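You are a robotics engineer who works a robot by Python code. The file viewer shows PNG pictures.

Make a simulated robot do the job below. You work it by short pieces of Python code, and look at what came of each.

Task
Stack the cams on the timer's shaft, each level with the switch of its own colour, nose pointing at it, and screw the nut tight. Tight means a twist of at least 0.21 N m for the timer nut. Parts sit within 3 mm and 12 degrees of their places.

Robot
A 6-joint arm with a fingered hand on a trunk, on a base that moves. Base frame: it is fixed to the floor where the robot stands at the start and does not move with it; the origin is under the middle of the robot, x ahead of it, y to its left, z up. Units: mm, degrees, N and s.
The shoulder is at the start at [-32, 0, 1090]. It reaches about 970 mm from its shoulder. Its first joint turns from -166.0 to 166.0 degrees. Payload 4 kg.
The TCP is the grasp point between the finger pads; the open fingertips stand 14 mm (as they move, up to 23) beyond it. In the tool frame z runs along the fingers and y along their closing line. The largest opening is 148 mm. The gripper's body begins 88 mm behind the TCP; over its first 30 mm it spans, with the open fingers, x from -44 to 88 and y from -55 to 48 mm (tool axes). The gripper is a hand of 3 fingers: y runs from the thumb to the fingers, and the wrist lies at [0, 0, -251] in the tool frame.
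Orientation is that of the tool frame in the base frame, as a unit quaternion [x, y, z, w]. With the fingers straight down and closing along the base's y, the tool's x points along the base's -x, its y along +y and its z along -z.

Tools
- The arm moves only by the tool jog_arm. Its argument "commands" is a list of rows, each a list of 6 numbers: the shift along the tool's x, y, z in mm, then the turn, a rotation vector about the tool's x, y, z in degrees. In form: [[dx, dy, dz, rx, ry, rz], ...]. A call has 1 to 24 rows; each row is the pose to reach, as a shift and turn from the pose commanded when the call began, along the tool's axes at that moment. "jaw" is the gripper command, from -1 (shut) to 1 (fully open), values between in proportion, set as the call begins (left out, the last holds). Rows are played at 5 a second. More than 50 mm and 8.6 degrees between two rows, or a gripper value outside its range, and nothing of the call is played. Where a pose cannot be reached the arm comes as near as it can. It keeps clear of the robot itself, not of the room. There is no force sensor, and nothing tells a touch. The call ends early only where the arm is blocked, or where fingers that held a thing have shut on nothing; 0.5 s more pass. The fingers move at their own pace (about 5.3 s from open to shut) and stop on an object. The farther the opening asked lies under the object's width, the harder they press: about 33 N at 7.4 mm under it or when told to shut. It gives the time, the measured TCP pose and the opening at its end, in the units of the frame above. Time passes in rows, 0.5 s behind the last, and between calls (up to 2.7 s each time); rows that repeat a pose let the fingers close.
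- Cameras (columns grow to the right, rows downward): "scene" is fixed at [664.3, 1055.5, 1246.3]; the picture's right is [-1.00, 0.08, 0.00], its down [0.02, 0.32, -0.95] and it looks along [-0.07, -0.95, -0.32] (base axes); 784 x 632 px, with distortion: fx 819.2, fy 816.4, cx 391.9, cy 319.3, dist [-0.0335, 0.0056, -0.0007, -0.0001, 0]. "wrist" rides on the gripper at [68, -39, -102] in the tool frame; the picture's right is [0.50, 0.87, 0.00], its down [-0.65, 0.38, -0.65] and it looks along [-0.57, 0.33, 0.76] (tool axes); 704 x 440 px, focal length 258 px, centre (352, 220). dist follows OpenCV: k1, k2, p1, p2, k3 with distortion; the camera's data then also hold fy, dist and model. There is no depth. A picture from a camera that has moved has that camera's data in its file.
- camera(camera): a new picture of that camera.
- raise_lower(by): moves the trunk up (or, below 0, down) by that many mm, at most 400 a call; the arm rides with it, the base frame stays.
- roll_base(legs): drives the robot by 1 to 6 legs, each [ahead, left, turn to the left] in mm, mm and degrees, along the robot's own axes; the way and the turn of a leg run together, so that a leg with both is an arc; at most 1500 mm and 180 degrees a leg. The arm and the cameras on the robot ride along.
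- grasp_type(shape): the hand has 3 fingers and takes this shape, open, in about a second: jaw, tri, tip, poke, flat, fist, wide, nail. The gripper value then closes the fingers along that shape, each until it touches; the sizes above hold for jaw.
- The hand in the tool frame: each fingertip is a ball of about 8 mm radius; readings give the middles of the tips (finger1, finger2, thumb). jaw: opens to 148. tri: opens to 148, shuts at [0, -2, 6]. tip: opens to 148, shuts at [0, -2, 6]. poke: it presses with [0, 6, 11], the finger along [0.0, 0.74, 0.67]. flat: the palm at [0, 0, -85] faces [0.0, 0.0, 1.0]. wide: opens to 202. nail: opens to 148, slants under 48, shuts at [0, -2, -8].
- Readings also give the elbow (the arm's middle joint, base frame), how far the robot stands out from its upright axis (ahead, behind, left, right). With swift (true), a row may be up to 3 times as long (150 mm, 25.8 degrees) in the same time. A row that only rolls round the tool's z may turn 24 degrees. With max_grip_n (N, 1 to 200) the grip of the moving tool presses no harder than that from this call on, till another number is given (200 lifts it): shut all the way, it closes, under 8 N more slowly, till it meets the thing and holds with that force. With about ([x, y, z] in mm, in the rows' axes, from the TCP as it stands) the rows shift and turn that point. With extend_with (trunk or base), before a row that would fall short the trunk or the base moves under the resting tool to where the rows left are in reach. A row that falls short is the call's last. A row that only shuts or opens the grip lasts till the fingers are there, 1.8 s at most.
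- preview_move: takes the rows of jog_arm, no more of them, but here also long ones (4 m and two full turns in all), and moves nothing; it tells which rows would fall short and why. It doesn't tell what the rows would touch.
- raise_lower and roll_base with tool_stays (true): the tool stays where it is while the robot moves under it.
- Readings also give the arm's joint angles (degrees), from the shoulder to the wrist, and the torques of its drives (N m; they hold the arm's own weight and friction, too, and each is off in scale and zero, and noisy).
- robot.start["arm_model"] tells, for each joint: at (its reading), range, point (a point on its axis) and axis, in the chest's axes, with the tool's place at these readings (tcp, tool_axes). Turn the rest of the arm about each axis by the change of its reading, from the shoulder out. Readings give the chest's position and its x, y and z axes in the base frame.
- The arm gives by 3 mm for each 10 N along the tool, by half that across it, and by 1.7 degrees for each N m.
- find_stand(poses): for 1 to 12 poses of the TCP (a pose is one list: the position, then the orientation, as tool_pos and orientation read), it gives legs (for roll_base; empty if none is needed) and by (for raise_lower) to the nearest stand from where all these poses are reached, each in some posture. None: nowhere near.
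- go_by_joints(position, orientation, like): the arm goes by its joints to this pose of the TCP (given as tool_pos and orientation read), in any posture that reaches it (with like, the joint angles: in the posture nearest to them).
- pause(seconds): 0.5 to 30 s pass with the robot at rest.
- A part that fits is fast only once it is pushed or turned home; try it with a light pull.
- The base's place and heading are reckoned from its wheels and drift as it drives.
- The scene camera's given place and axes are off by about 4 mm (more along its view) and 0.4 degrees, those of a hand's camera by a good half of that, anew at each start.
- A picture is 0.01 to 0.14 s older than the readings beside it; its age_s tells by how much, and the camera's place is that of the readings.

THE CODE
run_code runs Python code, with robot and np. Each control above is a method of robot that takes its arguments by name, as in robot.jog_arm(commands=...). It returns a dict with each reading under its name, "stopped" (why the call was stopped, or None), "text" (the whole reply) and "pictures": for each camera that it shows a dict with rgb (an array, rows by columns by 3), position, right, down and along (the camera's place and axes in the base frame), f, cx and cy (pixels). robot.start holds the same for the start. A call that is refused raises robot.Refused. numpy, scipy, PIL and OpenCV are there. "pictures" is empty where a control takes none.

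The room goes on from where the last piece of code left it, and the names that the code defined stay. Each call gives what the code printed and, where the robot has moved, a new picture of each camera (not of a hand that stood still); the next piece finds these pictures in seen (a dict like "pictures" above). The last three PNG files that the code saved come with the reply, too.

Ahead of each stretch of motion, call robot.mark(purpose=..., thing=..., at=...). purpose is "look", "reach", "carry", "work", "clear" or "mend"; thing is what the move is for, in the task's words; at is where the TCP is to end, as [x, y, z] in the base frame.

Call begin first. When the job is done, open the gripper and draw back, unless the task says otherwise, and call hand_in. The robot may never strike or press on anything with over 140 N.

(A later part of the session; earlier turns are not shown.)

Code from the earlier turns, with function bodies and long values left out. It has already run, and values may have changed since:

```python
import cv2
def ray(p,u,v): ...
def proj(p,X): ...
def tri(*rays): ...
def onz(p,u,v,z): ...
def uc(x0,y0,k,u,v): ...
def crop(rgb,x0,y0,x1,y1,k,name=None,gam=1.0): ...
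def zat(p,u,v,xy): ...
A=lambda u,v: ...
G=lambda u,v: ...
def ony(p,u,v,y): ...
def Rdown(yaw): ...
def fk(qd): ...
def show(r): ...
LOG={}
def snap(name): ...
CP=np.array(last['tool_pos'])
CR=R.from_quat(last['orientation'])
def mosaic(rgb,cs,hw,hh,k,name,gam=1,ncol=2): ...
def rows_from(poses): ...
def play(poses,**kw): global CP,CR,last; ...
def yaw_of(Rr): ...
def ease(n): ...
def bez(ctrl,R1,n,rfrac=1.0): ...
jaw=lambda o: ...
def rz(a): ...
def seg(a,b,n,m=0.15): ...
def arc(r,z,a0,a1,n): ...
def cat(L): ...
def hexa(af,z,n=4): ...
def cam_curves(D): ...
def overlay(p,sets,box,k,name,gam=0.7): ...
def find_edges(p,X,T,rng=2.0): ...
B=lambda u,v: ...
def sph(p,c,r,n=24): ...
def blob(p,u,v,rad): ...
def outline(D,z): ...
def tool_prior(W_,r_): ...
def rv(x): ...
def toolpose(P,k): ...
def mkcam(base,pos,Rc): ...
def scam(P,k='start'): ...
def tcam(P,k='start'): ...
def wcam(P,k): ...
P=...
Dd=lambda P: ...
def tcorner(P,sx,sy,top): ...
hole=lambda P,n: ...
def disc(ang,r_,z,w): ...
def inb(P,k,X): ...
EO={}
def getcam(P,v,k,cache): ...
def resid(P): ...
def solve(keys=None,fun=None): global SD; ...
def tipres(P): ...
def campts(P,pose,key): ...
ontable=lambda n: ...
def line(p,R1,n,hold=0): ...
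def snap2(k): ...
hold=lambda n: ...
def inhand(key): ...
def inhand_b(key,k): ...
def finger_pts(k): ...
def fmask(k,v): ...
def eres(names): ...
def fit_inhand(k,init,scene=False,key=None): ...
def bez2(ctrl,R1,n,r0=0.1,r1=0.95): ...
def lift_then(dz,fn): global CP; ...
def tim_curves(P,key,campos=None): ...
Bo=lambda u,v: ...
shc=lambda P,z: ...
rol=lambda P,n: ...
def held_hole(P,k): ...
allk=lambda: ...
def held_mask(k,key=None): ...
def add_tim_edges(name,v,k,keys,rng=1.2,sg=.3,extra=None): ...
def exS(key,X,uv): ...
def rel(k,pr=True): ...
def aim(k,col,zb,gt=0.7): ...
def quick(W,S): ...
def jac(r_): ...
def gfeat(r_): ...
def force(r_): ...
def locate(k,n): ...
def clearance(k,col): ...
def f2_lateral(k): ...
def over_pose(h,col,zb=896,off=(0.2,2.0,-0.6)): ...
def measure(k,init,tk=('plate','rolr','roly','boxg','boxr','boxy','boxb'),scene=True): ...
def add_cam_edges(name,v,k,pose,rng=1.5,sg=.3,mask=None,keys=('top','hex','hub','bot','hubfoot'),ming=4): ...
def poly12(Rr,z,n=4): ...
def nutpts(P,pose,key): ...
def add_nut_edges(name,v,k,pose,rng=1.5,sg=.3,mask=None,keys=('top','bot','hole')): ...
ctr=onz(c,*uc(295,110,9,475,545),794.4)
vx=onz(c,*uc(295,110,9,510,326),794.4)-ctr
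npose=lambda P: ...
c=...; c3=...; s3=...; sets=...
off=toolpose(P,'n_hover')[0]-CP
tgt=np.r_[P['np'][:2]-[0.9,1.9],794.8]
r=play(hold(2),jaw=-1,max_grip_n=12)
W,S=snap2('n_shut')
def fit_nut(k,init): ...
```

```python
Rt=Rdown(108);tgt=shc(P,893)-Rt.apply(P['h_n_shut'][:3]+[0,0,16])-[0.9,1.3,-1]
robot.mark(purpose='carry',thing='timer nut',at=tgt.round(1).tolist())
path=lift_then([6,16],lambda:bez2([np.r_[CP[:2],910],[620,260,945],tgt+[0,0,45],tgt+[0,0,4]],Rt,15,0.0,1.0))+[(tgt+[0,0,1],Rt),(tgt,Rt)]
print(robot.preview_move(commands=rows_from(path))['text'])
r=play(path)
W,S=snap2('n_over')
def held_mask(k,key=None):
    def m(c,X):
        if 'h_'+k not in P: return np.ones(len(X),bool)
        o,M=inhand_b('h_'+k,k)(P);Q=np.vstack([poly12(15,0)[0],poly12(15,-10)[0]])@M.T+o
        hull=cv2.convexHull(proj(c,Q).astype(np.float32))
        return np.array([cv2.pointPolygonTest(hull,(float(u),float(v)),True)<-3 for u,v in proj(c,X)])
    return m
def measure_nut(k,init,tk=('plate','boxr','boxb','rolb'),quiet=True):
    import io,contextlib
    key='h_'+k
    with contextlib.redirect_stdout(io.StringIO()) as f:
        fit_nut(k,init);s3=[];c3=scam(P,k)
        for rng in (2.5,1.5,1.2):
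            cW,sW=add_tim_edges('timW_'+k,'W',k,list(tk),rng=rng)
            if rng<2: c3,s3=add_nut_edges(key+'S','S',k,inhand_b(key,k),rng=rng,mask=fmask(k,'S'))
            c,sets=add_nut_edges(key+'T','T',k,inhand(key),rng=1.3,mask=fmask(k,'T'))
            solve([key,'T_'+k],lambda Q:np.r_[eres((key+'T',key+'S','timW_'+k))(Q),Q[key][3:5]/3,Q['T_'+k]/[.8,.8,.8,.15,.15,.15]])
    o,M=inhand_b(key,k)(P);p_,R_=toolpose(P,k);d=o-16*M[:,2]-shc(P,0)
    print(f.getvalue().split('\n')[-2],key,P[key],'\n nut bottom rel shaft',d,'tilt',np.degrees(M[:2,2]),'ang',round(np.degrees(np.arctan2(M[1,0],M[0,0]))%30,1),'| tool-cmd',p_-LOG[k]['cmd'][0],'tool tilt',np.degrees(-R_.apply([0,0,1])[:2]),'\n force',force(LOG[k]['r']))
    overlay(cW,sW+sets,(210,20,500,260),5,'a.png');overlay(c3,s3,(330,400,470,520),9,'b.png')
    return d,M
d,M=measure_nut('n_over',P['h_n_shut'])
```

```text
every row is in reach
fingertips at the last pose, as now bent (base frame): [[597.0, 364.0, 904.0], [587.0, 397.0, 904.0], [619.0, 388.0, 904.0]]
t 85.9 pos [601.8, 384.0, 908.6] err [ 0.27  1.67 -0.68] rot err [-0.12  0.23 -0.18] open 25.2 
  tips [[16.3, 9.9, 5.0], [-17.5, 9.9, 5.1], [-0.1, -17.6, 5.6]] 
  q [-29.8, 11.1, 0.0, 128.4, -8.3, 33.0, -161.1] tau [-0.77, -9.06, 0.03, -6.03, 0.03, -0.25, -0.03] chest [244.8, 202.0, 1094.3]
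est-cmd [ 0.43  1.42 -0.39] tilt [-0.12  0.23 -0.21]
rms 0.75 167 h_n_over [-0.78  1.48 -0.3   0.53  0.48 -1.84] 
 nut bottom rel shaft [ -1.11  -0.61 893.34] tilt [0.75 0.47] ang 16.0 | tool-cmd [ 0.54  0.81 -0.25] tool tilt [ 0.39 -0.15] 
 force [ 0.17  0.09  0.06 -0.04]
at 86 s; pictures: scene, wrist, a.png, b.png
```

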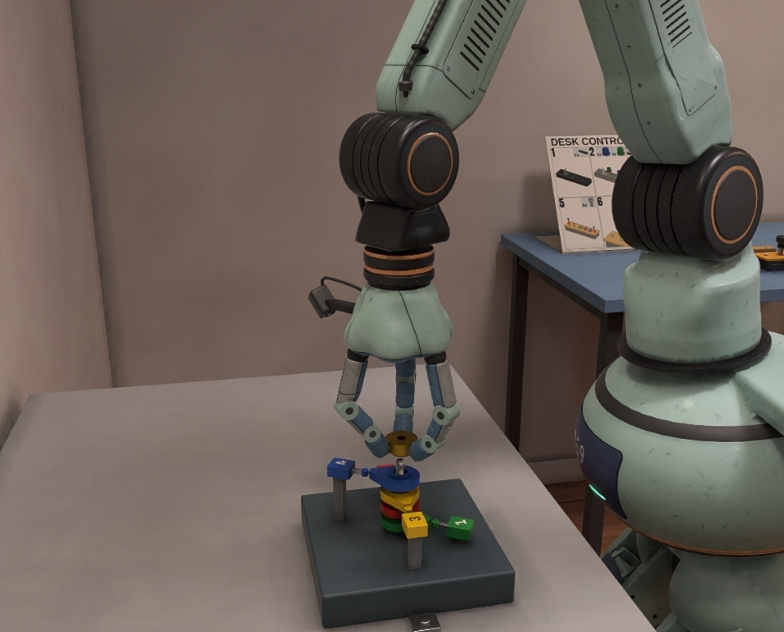

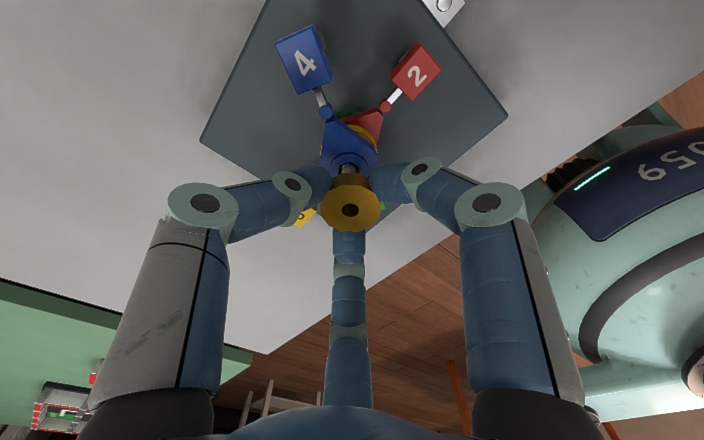

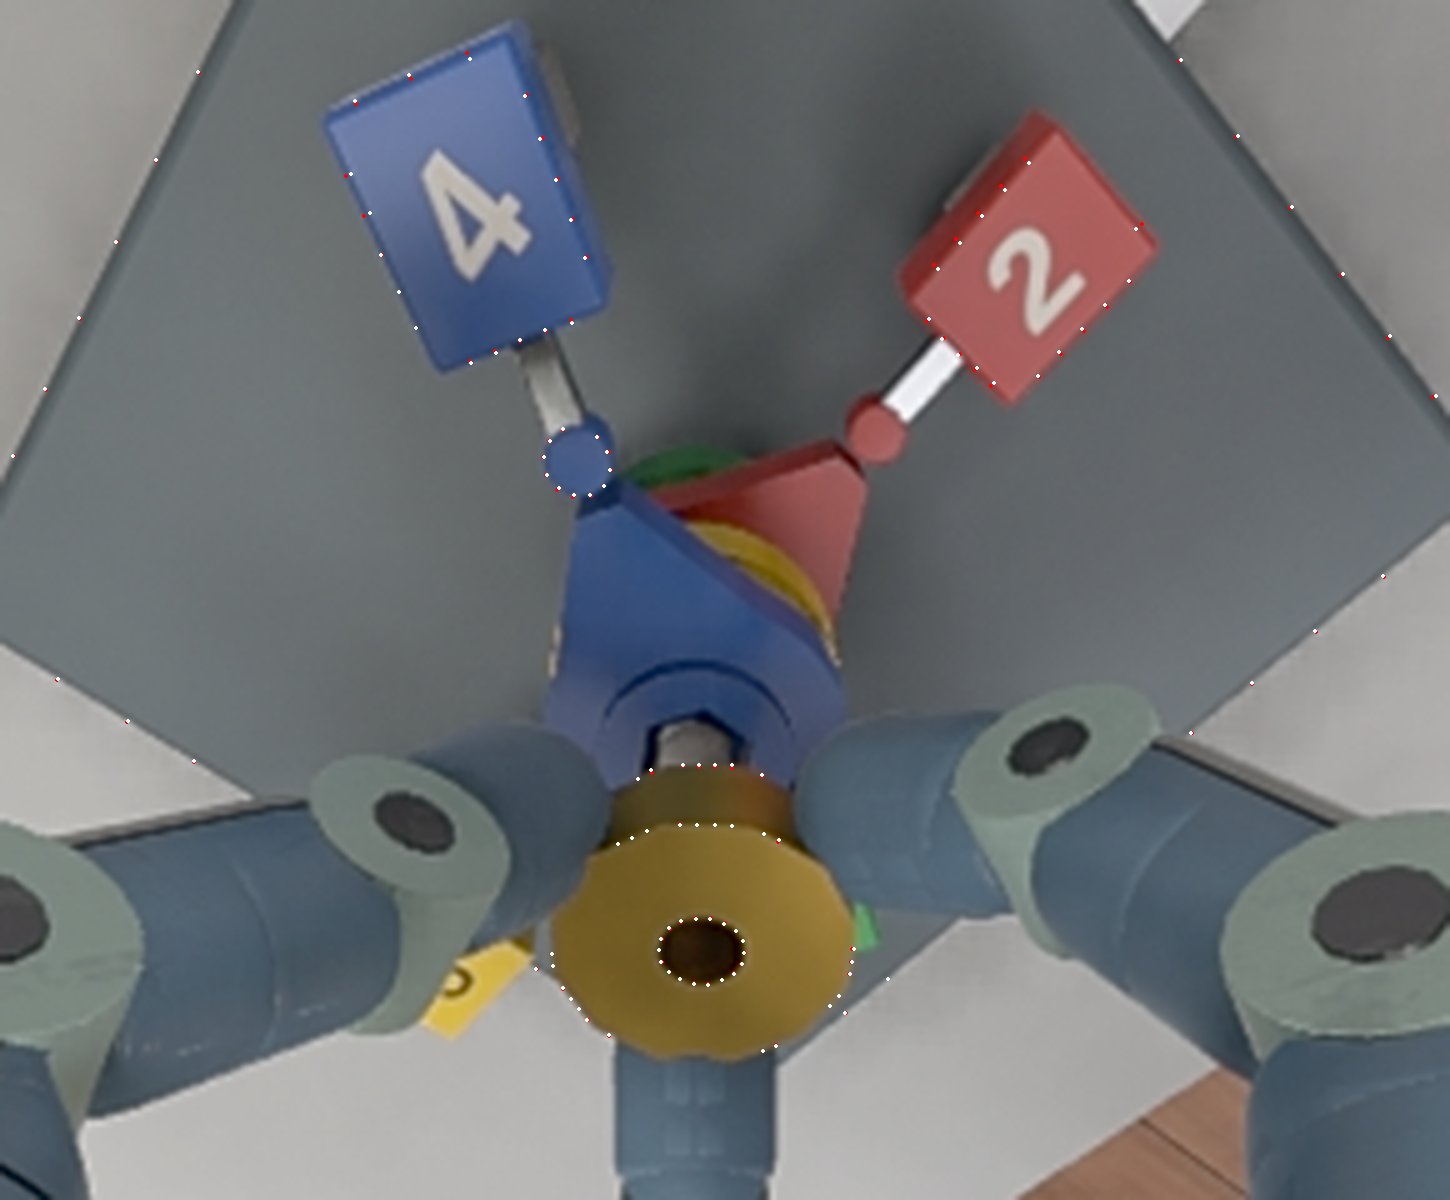

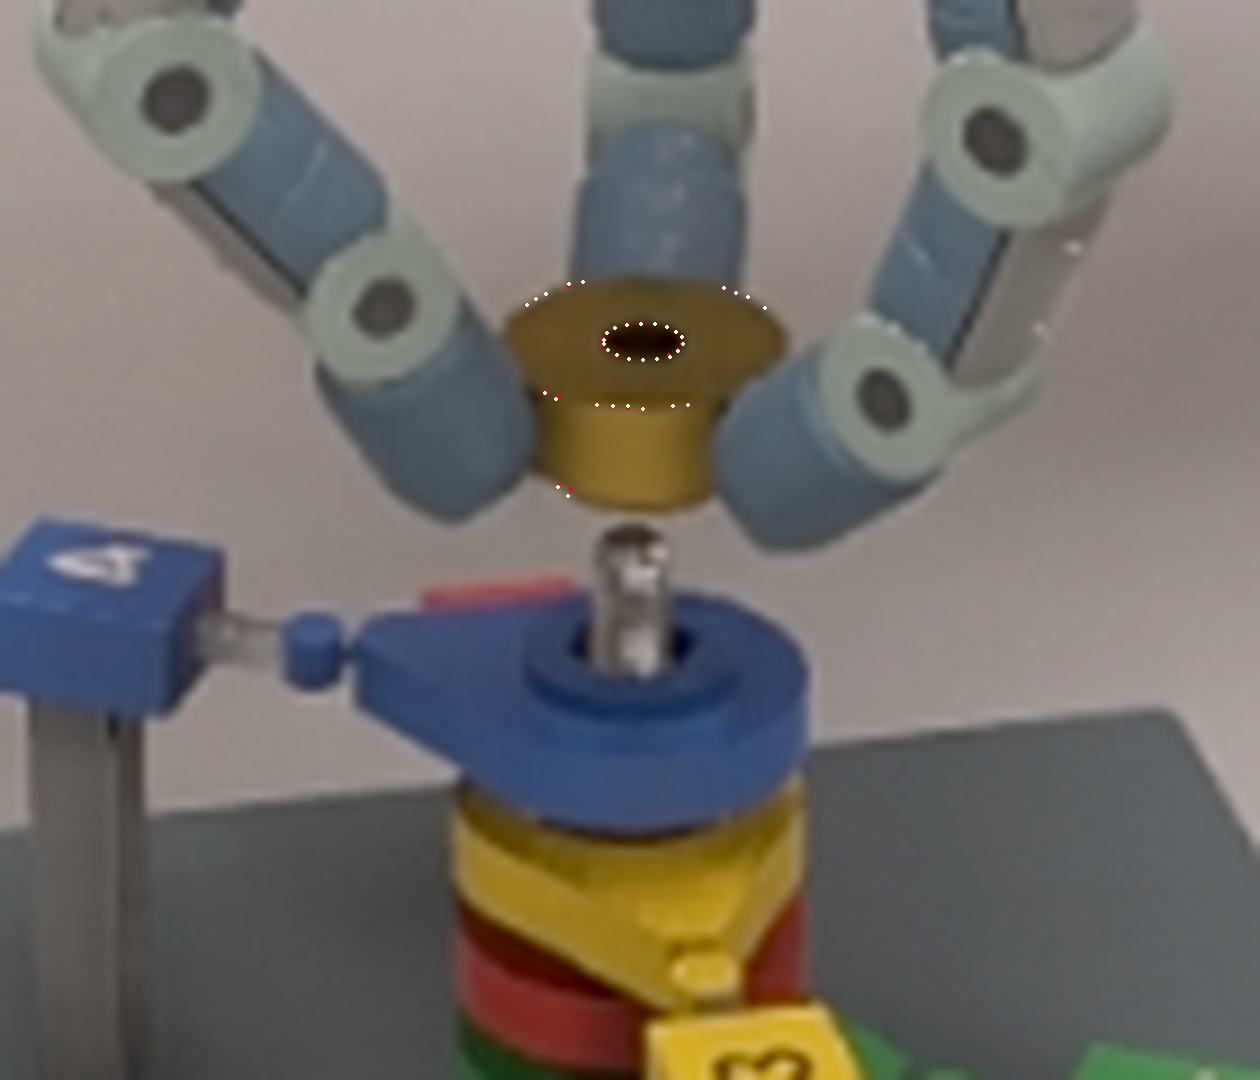

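```python
p1=CP+[0.75,0.35,-9];R1=rv([0,-.25,0])*CR
robot.mark(purpose='carry',thing='timer nut',at=p1.round(1).tolist())
r=play([(np.r_[p1[:2],z],R1) for z in CP[2]-np.array([1,3,4.5,6,7.5,9])])
W,S=snap2('n_o2');d,M=measure_nut('n_o2',P['h_n_over'])
```

```text
t 87.5 pos [603.9, 383.8, 899.9] err [ 1.62  1.12 -0.38] rot err [-0.11 -0.1  -0.18] open 25.0 
  tips [[16.3, 9.9, 5.0], [-18.0, 10.6, 4.8], [-0.1, -17.6, 5.6]] 
  q [-29.9, 12.3, 0.0, 128.9, -9.3, 31.0, -159.9] tau [0.0, -8.96, -0.17, -5.71, -0.02, -0.23, -0.13] chest [244.8, 202.0, 1094.3]
est-cmd [ 0.95  1.06 -0.78] tilt [-0.16 -0.35 -0.18]
rms 0.826 173 h_n_o2 [-0.7   1.45 -0.24  0.45  0.63 -1.64] 
 nut bottom rel shaft [ -0.08  -0.01 883.98] tilt [0.12 0.64] ang 16.2 | tool-cmd [ 0.6   1.18 -0.54] tool tilt [-0.12 -0.1 ] 
 force [ 0.24 -0.01 -0.52  0.05]
at 88 s; pictures: scene, wrist, a.png, b.png
```

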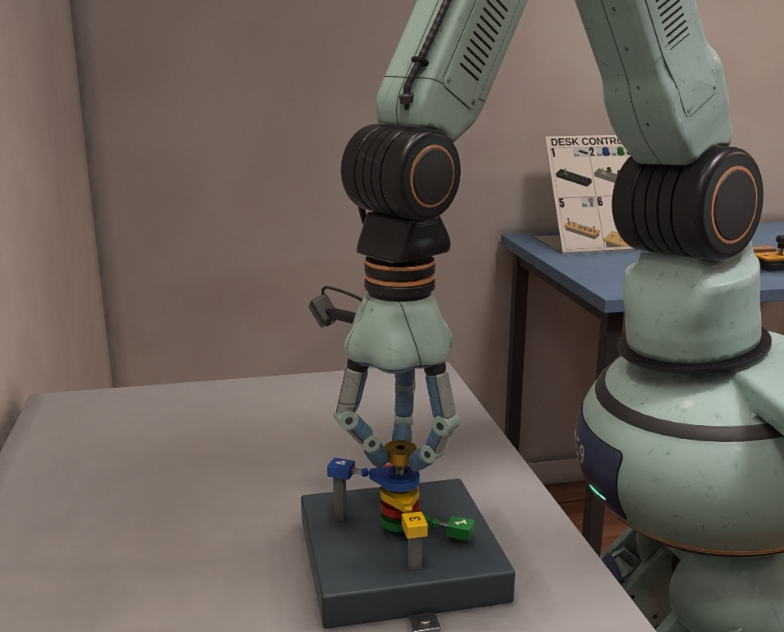

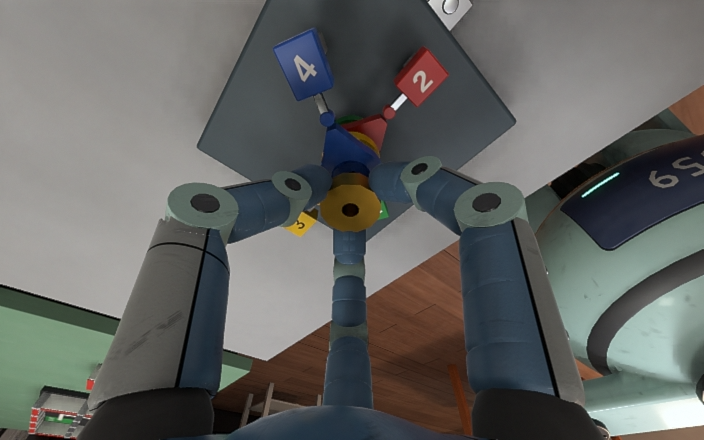

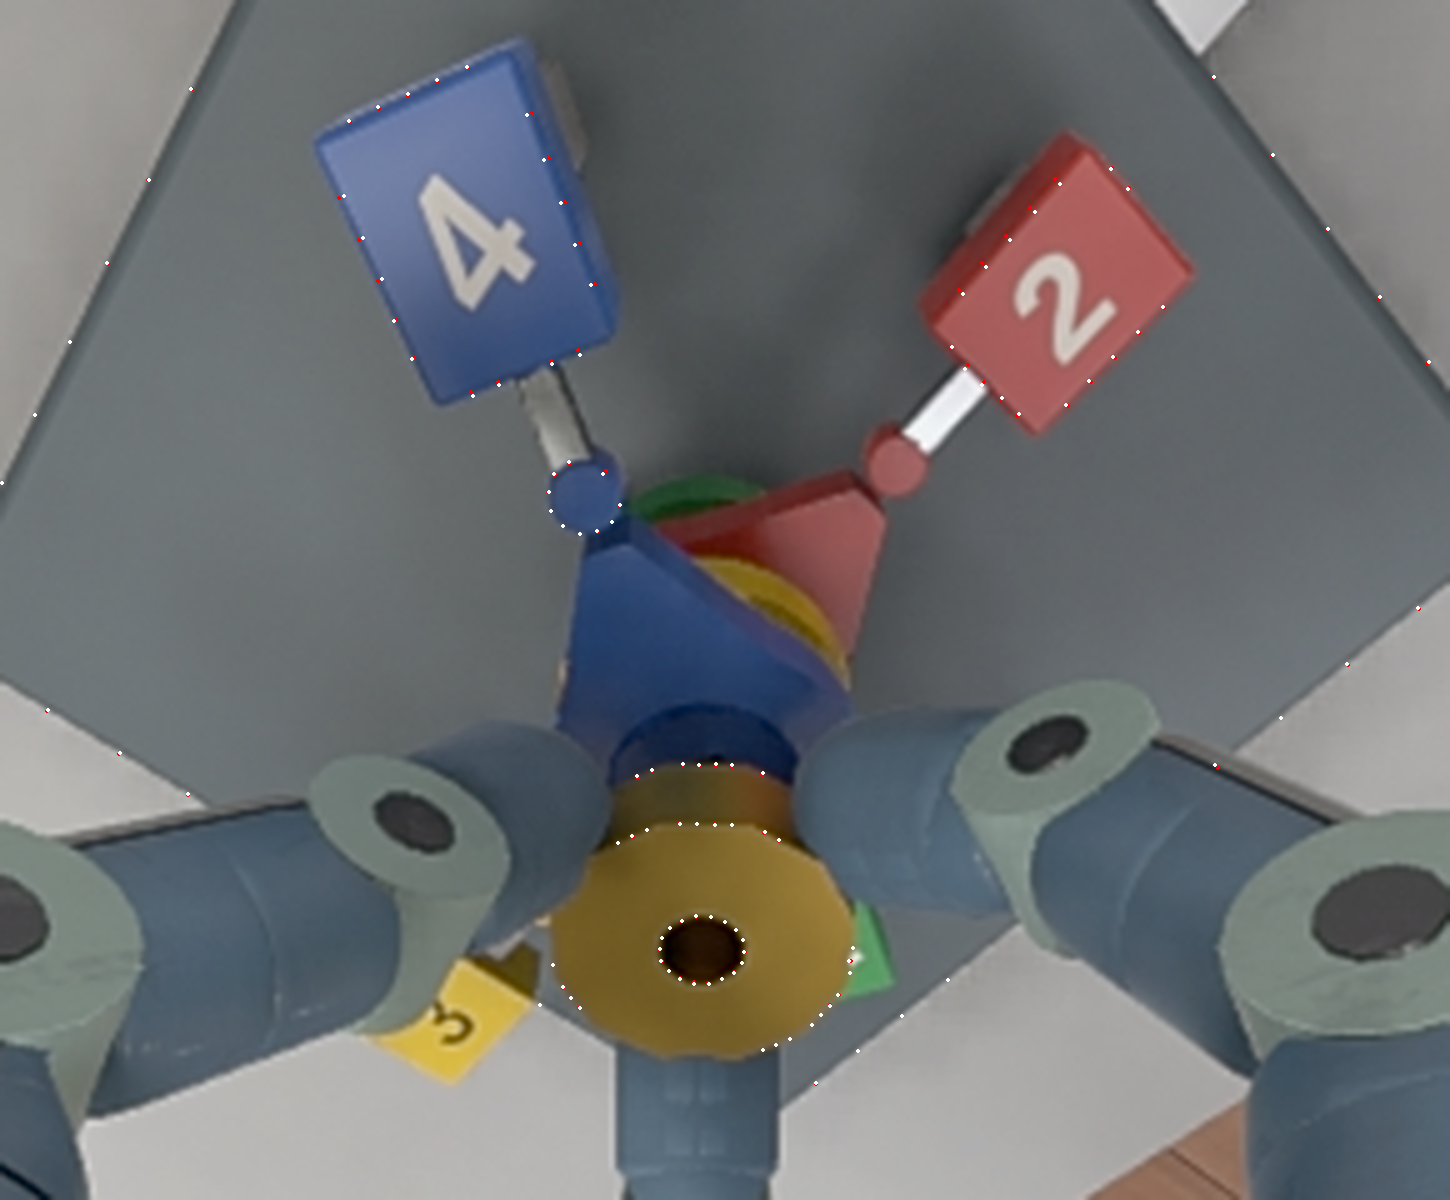

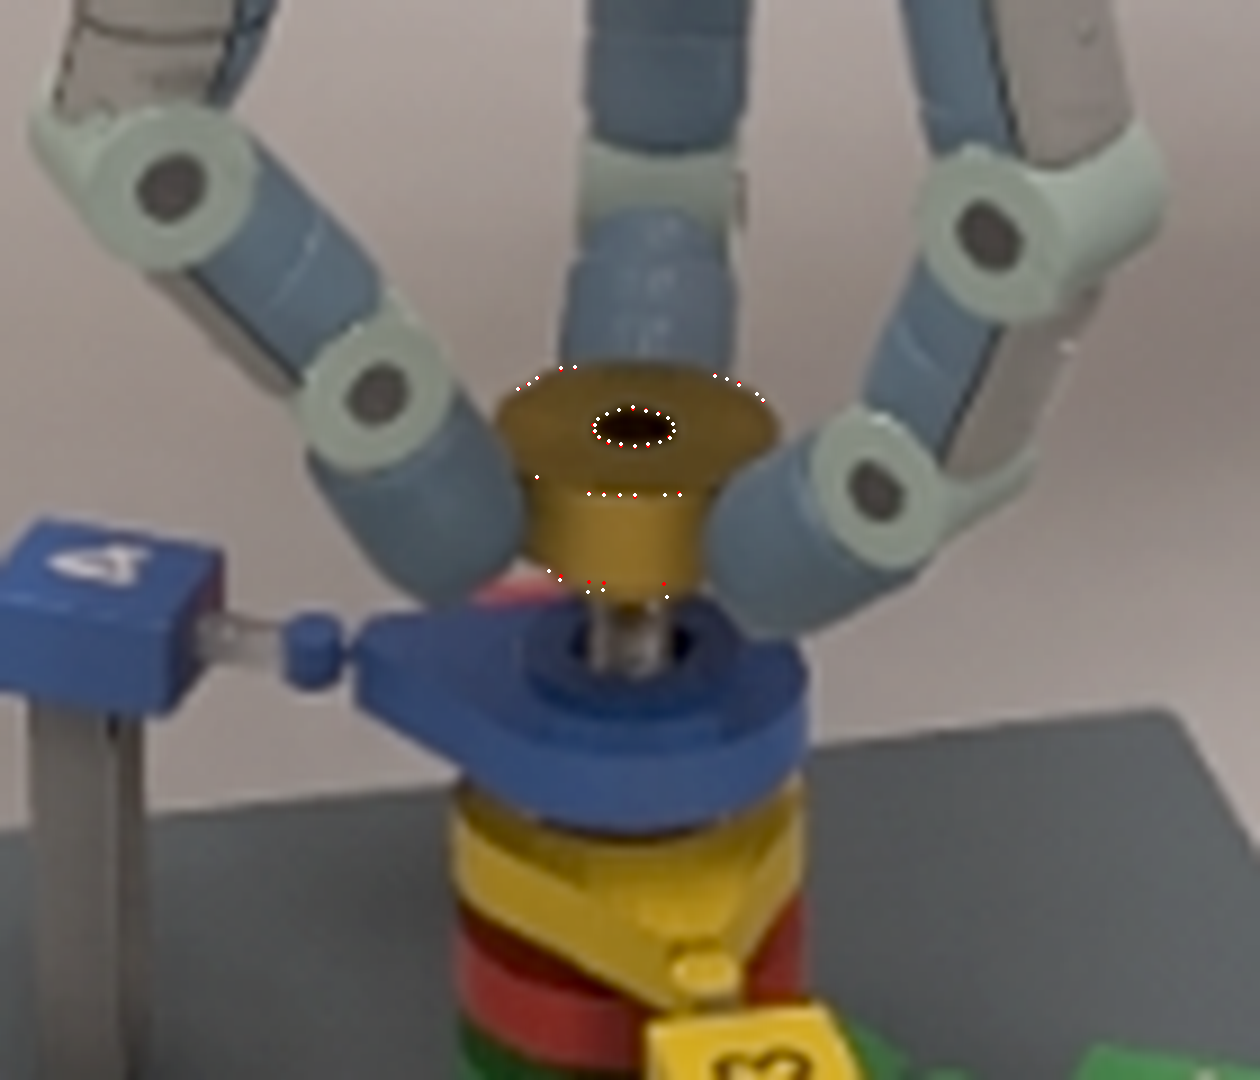

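```python
r=play([(CP+[0,0,-z],CR) for z in (1,2,3)])
W,S=snap2('n_o3');d,M=measure_nut('n_o3',P['h_n_o2'])
```

```text
t 88.3 pos [602.5, 383.5, 897.9] err [0.22 0.82 0.62] rot err [-0.11 -0.1  -0.18] open 25.0 
  tips [[16.3, 9.9, 5.0], [-18.0, 10.6, 4.8], [-0.1, -17.6, 5.6]] 
  q [-29.8, 12.7, 0.0, 129.0, -9.4, 30.6, -159.9] tau [-0.36, -9.33, 0.22, -5.79, 0.01, -0.22, -0.04] chest [244.8, 202.0, 1094.3]
est-cmd [ 0.72  0.77 -0.4 ] tilt [-0.22 -0.34 -0.24]
rms 0.821 179 h_n_o3 [-0.63  1.49 -0.31  0.43  0.59 -2.19] 
 nut bottom rel shaft [ -0.04  -0.01 881.24] tilt [0.08 0.67] ang 15.7 | tool-cmd [ 0.64  1.27 -0.34] tool tilt [-0.15 -0.03] 
 force [ 0.28 -0.17  0.31 -0.03]
at 88 s; pictures: scene, wrist, a.png, b.png
```

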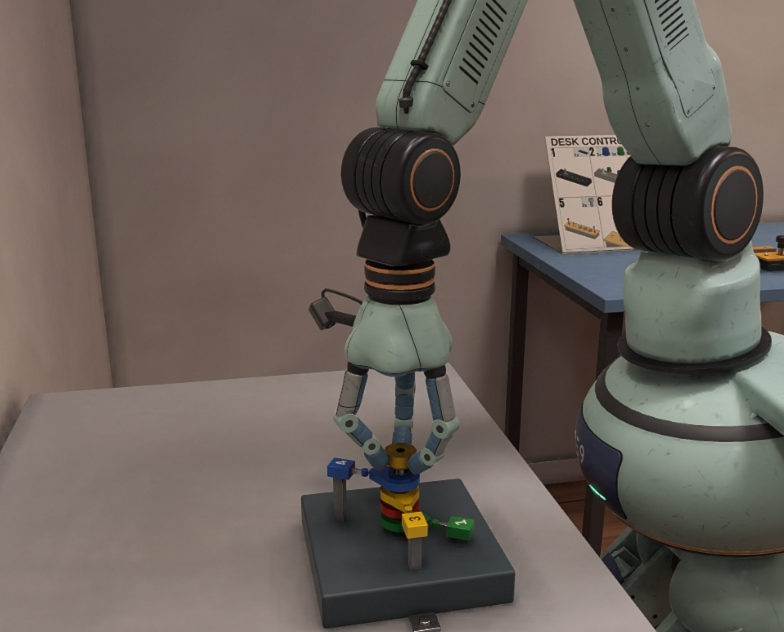

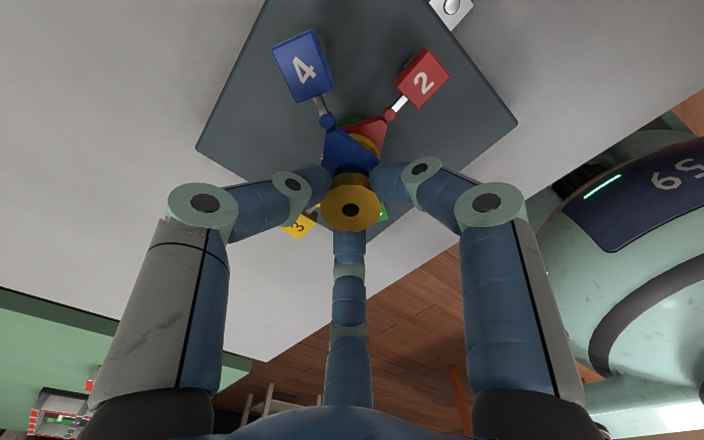

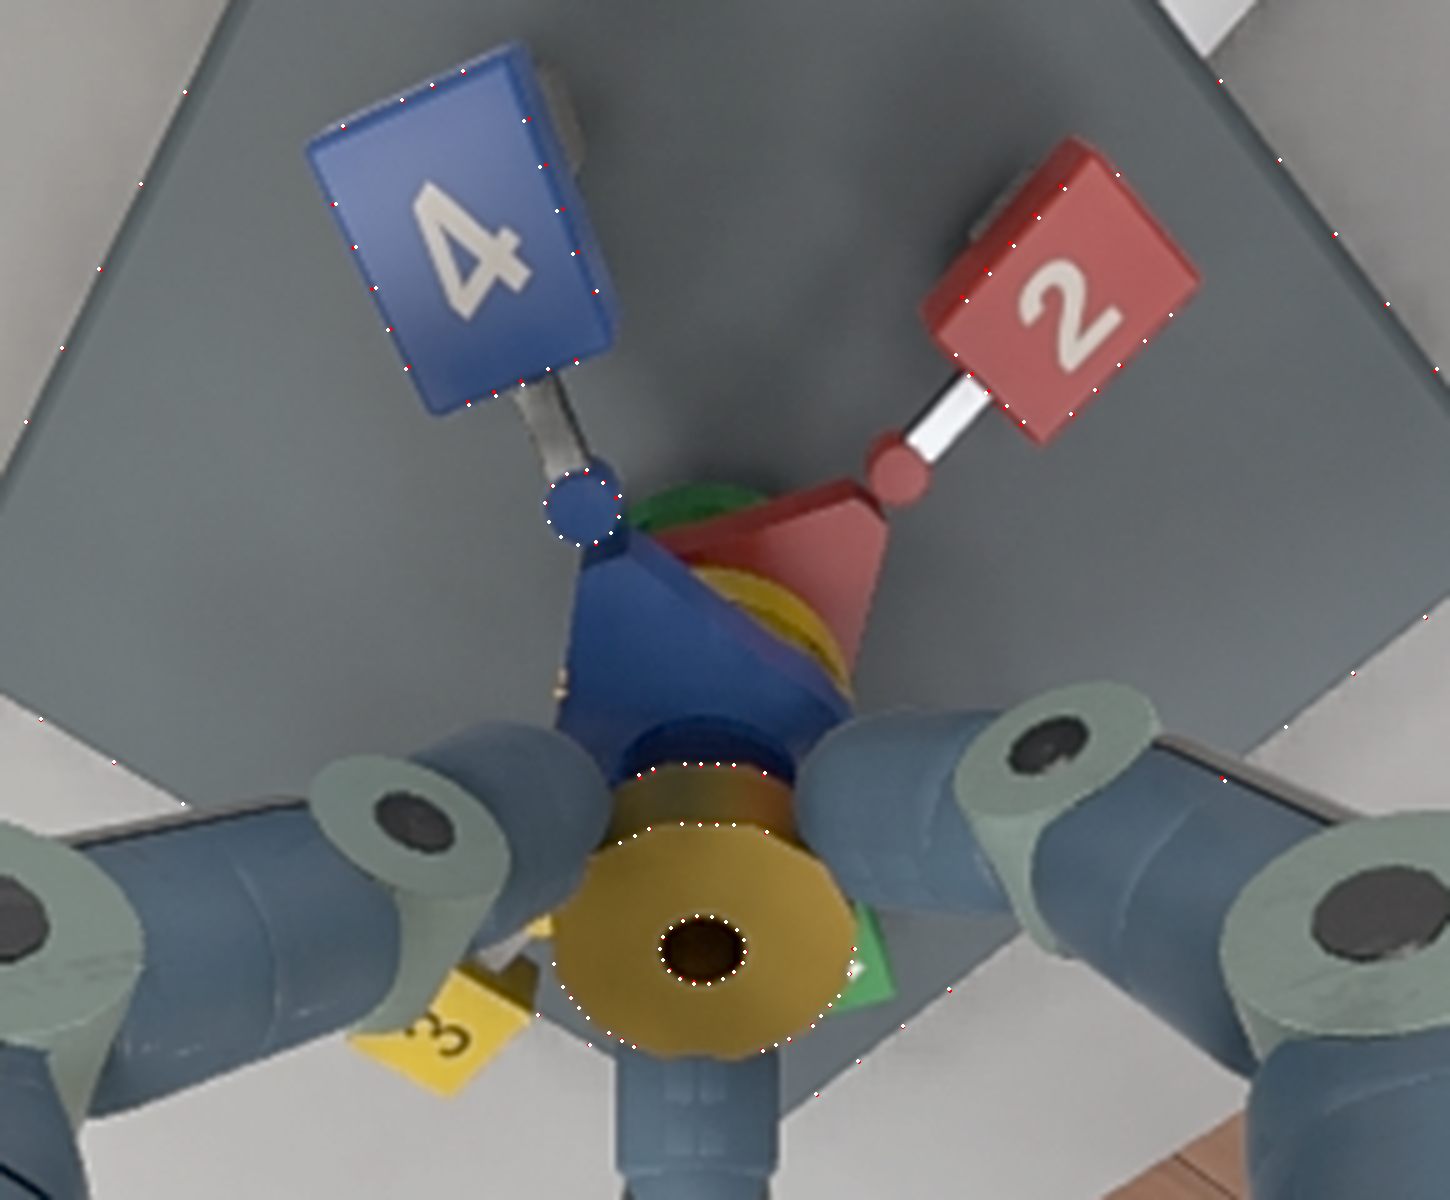

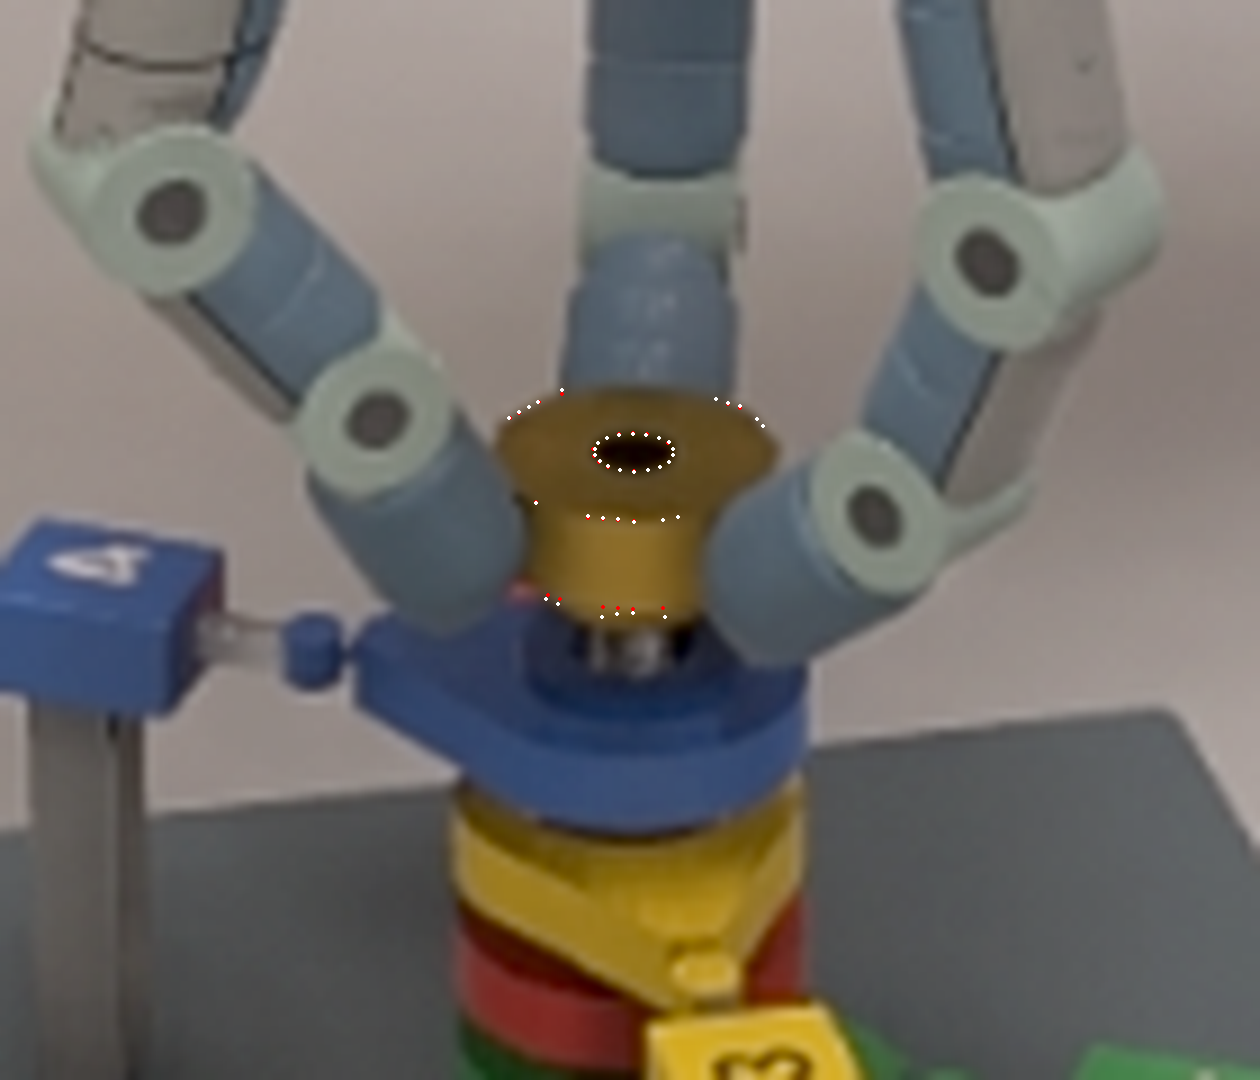

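```python
r=play([(CP+[0,0,-z],CR) for z in (1,2.2,3.3)])
W,S=snap2('n_o4');d,M=measure_nut('n_o4',P['h_n_o3'])
```

```text
t 89.0 pos [603.7, 382.8, 895.1] err [1.42 0.12 1.12] rot err [-0.11 -0.1  -0.18] open 25.1 
  tips [[16.3, 9.9, 5.0], [-18.0, 10.6, 4.8], [-0.1, -17.6, 5.6]] 
  q [-29.8, 13.1, 0.0, 129.0, -9.5, 30.2, -159.8] tau [-0.03, -8.14, 0.06, -5.32, 0.06, -0.24, -0.16] chest [244.7, 201.9, 1094.3]
est-cmd [0.71 0.45 0.29] tilt [-0.17 -0.33 -0.2 ]
rms 0.916 178 h_n_o4 [-0.41  1.48 -0.64  0.95 -0.02 -2.21] 
 nut bottom rel shaft [ -0.06  -0.13 879.05] tilt [0.78 0.21] ang 15.6 | tool-cmd [0.74 1.22 0.44] tool tilt [-0.13 -0.06] 
 force [-0.15  0.58 -2.54  0.08]
at 89 s; pictures: scene, wrist, a.png, b.png
```

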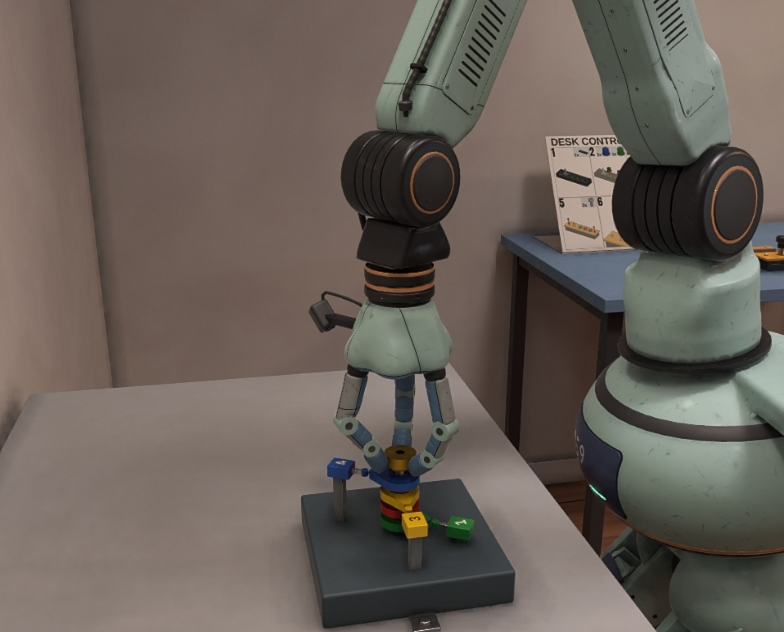

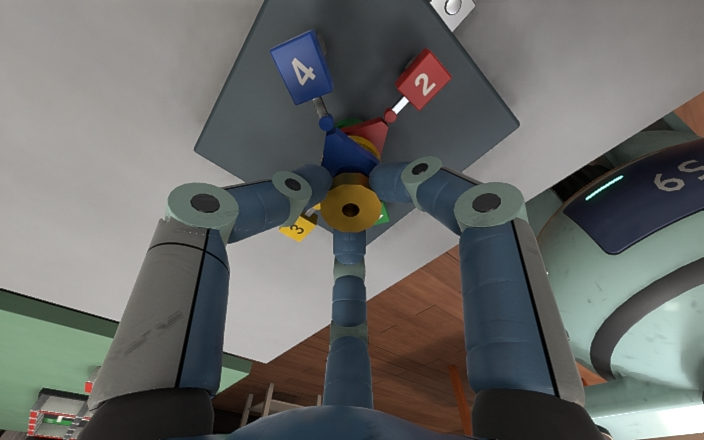

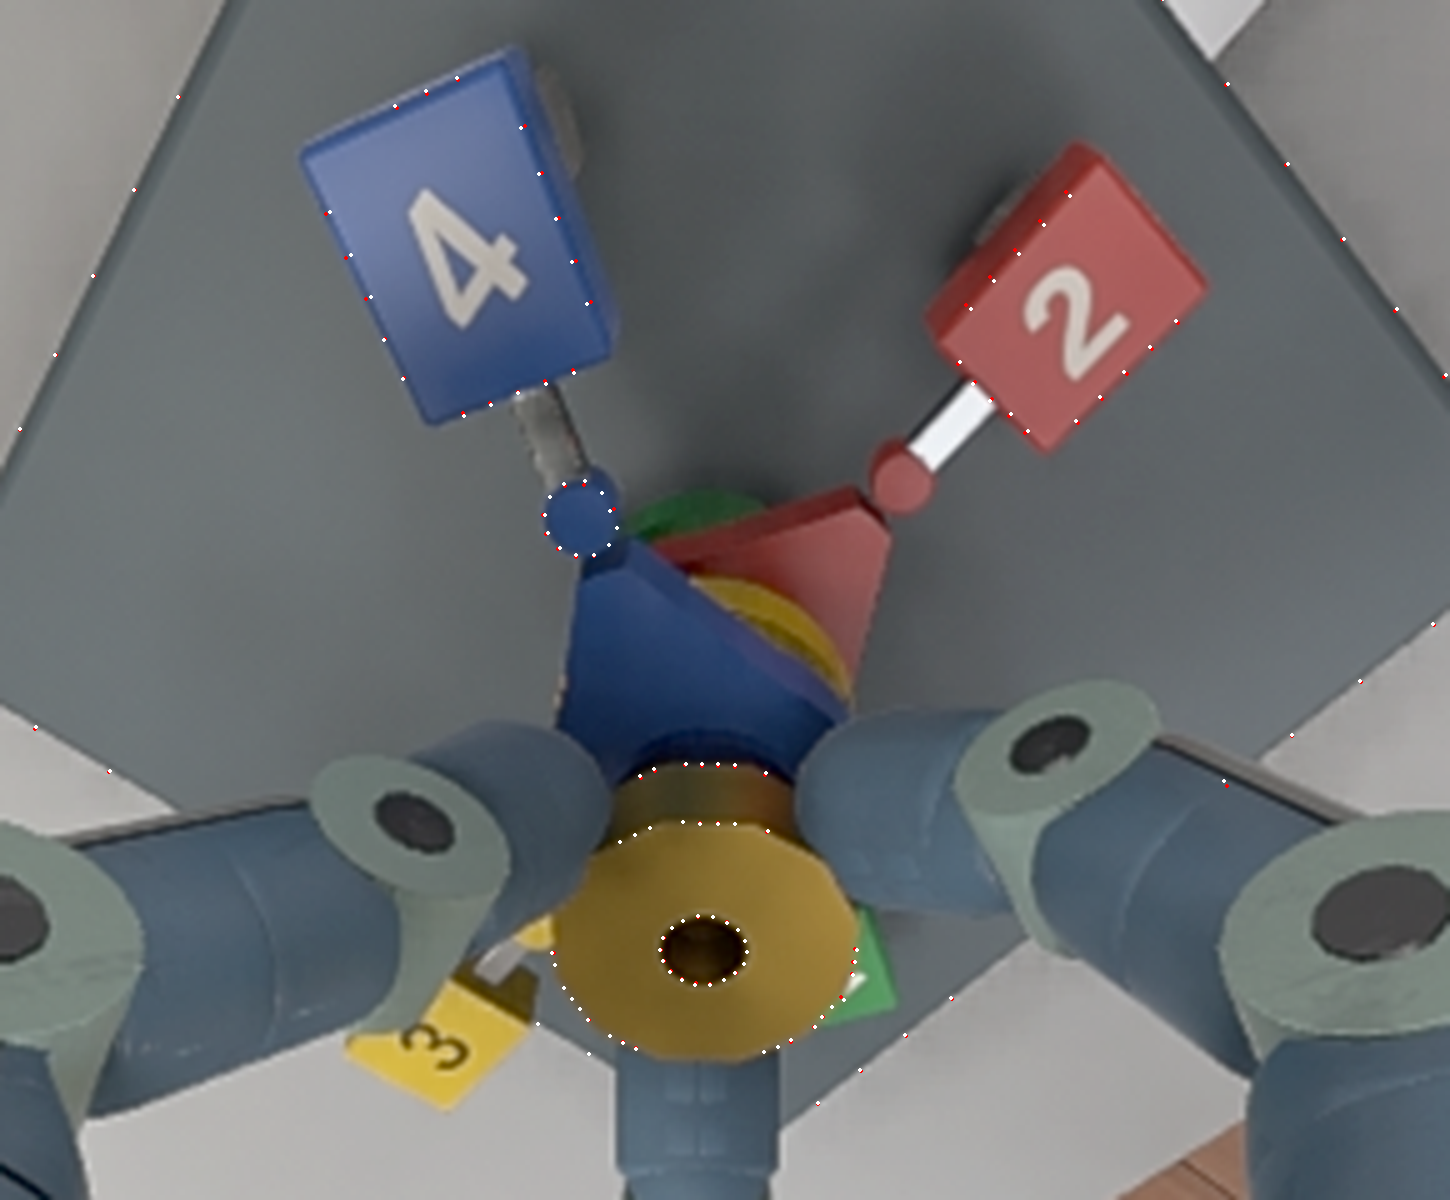

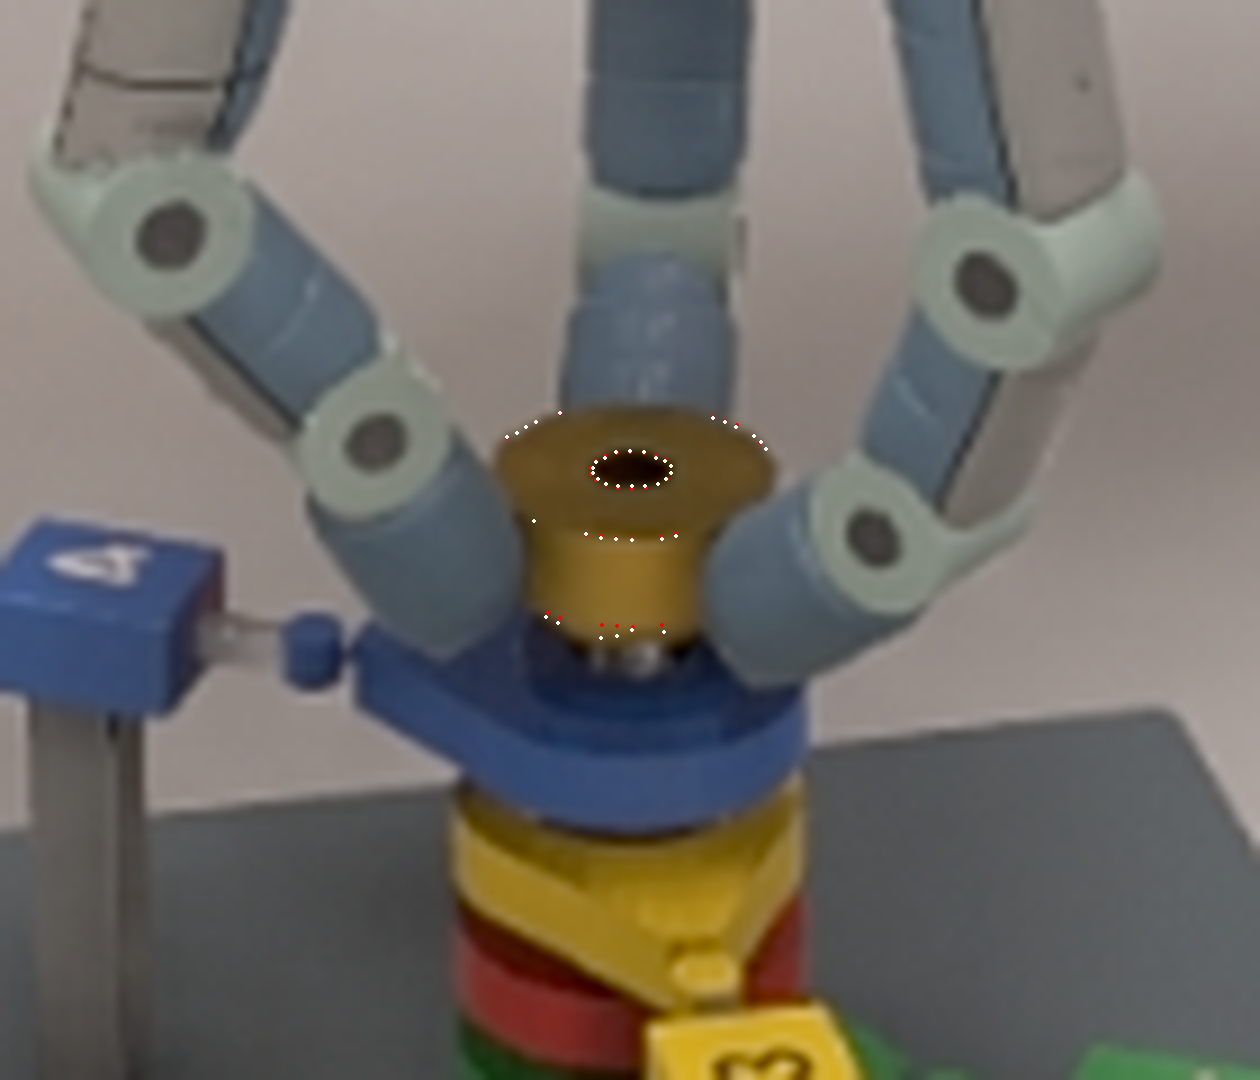

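```python
def turn(deg,n,dz,ax,shift=(0,0),smooth=True):
    ax=np.r_[ax[:2],5.];c0=CP+CR.apply(ax);out=[]
    w=np.ones(n)
    if smooth and n>4: w[0]=w[-1]=.5
    for f in np.cumsum(w)/w.sum():
        Rr=CR*rv([0,0,deg*f]);out.append((c0-Rr.apply(ax)+np.r_[shift,dz]*f,Rr))
    return out
def rows_from(poses):
    out=[];prev=np.zeros(3)
    for p,Rr in poses:
        v=(CR.inv()*Rr).as_rotvec(degrees=True);a=np.linalg.norm(v)
        if a>1e-6:
            v=min([v+k*360*v/a for k in(-1,0,1)],key=lambda x:np.linalg.norm(x-prev))
        prev=v;out.append([round(float(x),4) for x in list(CR.inv().apply(np.array(p)-CP))+list(v)])
    return out
robot.mark(purpose='work',thing='timer nut',at=(CP+[0,0,-1]).round(1).tolist())
AXN=np.array([-0.5,1.3])
path=turn(150,11,-0.8,AXN)
print(robot.preview_move(commands=rows_from(path))['text'])
try:
    r=play(path)
    W,S=snap2('n_t1');d,M=measure_nut('n_t1',P['h_n_o4'],tk=('plate','boxg','boxy','boxb','boxr'))
except robot.Refused as e: print('refused',e)
```

```text
every row is in reach
fingertips at the last pose, as now bent (base frame): [[594.0, 401.0, 888.0], [621.0, 379.0, 888.0], [588.0, 369.0, 888.0]]
t 91.6 pos [599.9, 383.0, 894.2] err [0.25 0.88 1.03] rot err [-0.23 -0.03  0.16] open 25.0 
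  tips [[16.3, 9.9, 5.0], [-18.3, 10.3, 5.1], [-0.1, -17.6, 5.6]] 
  q [-30.0, 12.9, 0.0, 129.6, -10.0, 29.8, -9.5] tau [-0.33, -7.91, 0.29, -4.68, 0.04, -0.38, -0.04] chest [244.5, 201.9, 1094.3]
est-cmd [ 0.21  0.69 -0.2 ] tilt [-0.23 -0.24  0.17]
rms 0.581 175 h_n_t1 [-0.59  1.38 -0.86  0.4  -0.13 -3.07] 
 nut bottom rel shaft [  0.14   0.13 878.57] tilt [-0.54  0.14] ang 15.2 | tool-cmd [0.31 1.31 0.54] tool tilt [-0.18  0.35] 
 force [ 0.59  0.36 -4.47 -0.03]
at 92 s; pictures: scene, wrist, a.png, b.png
```

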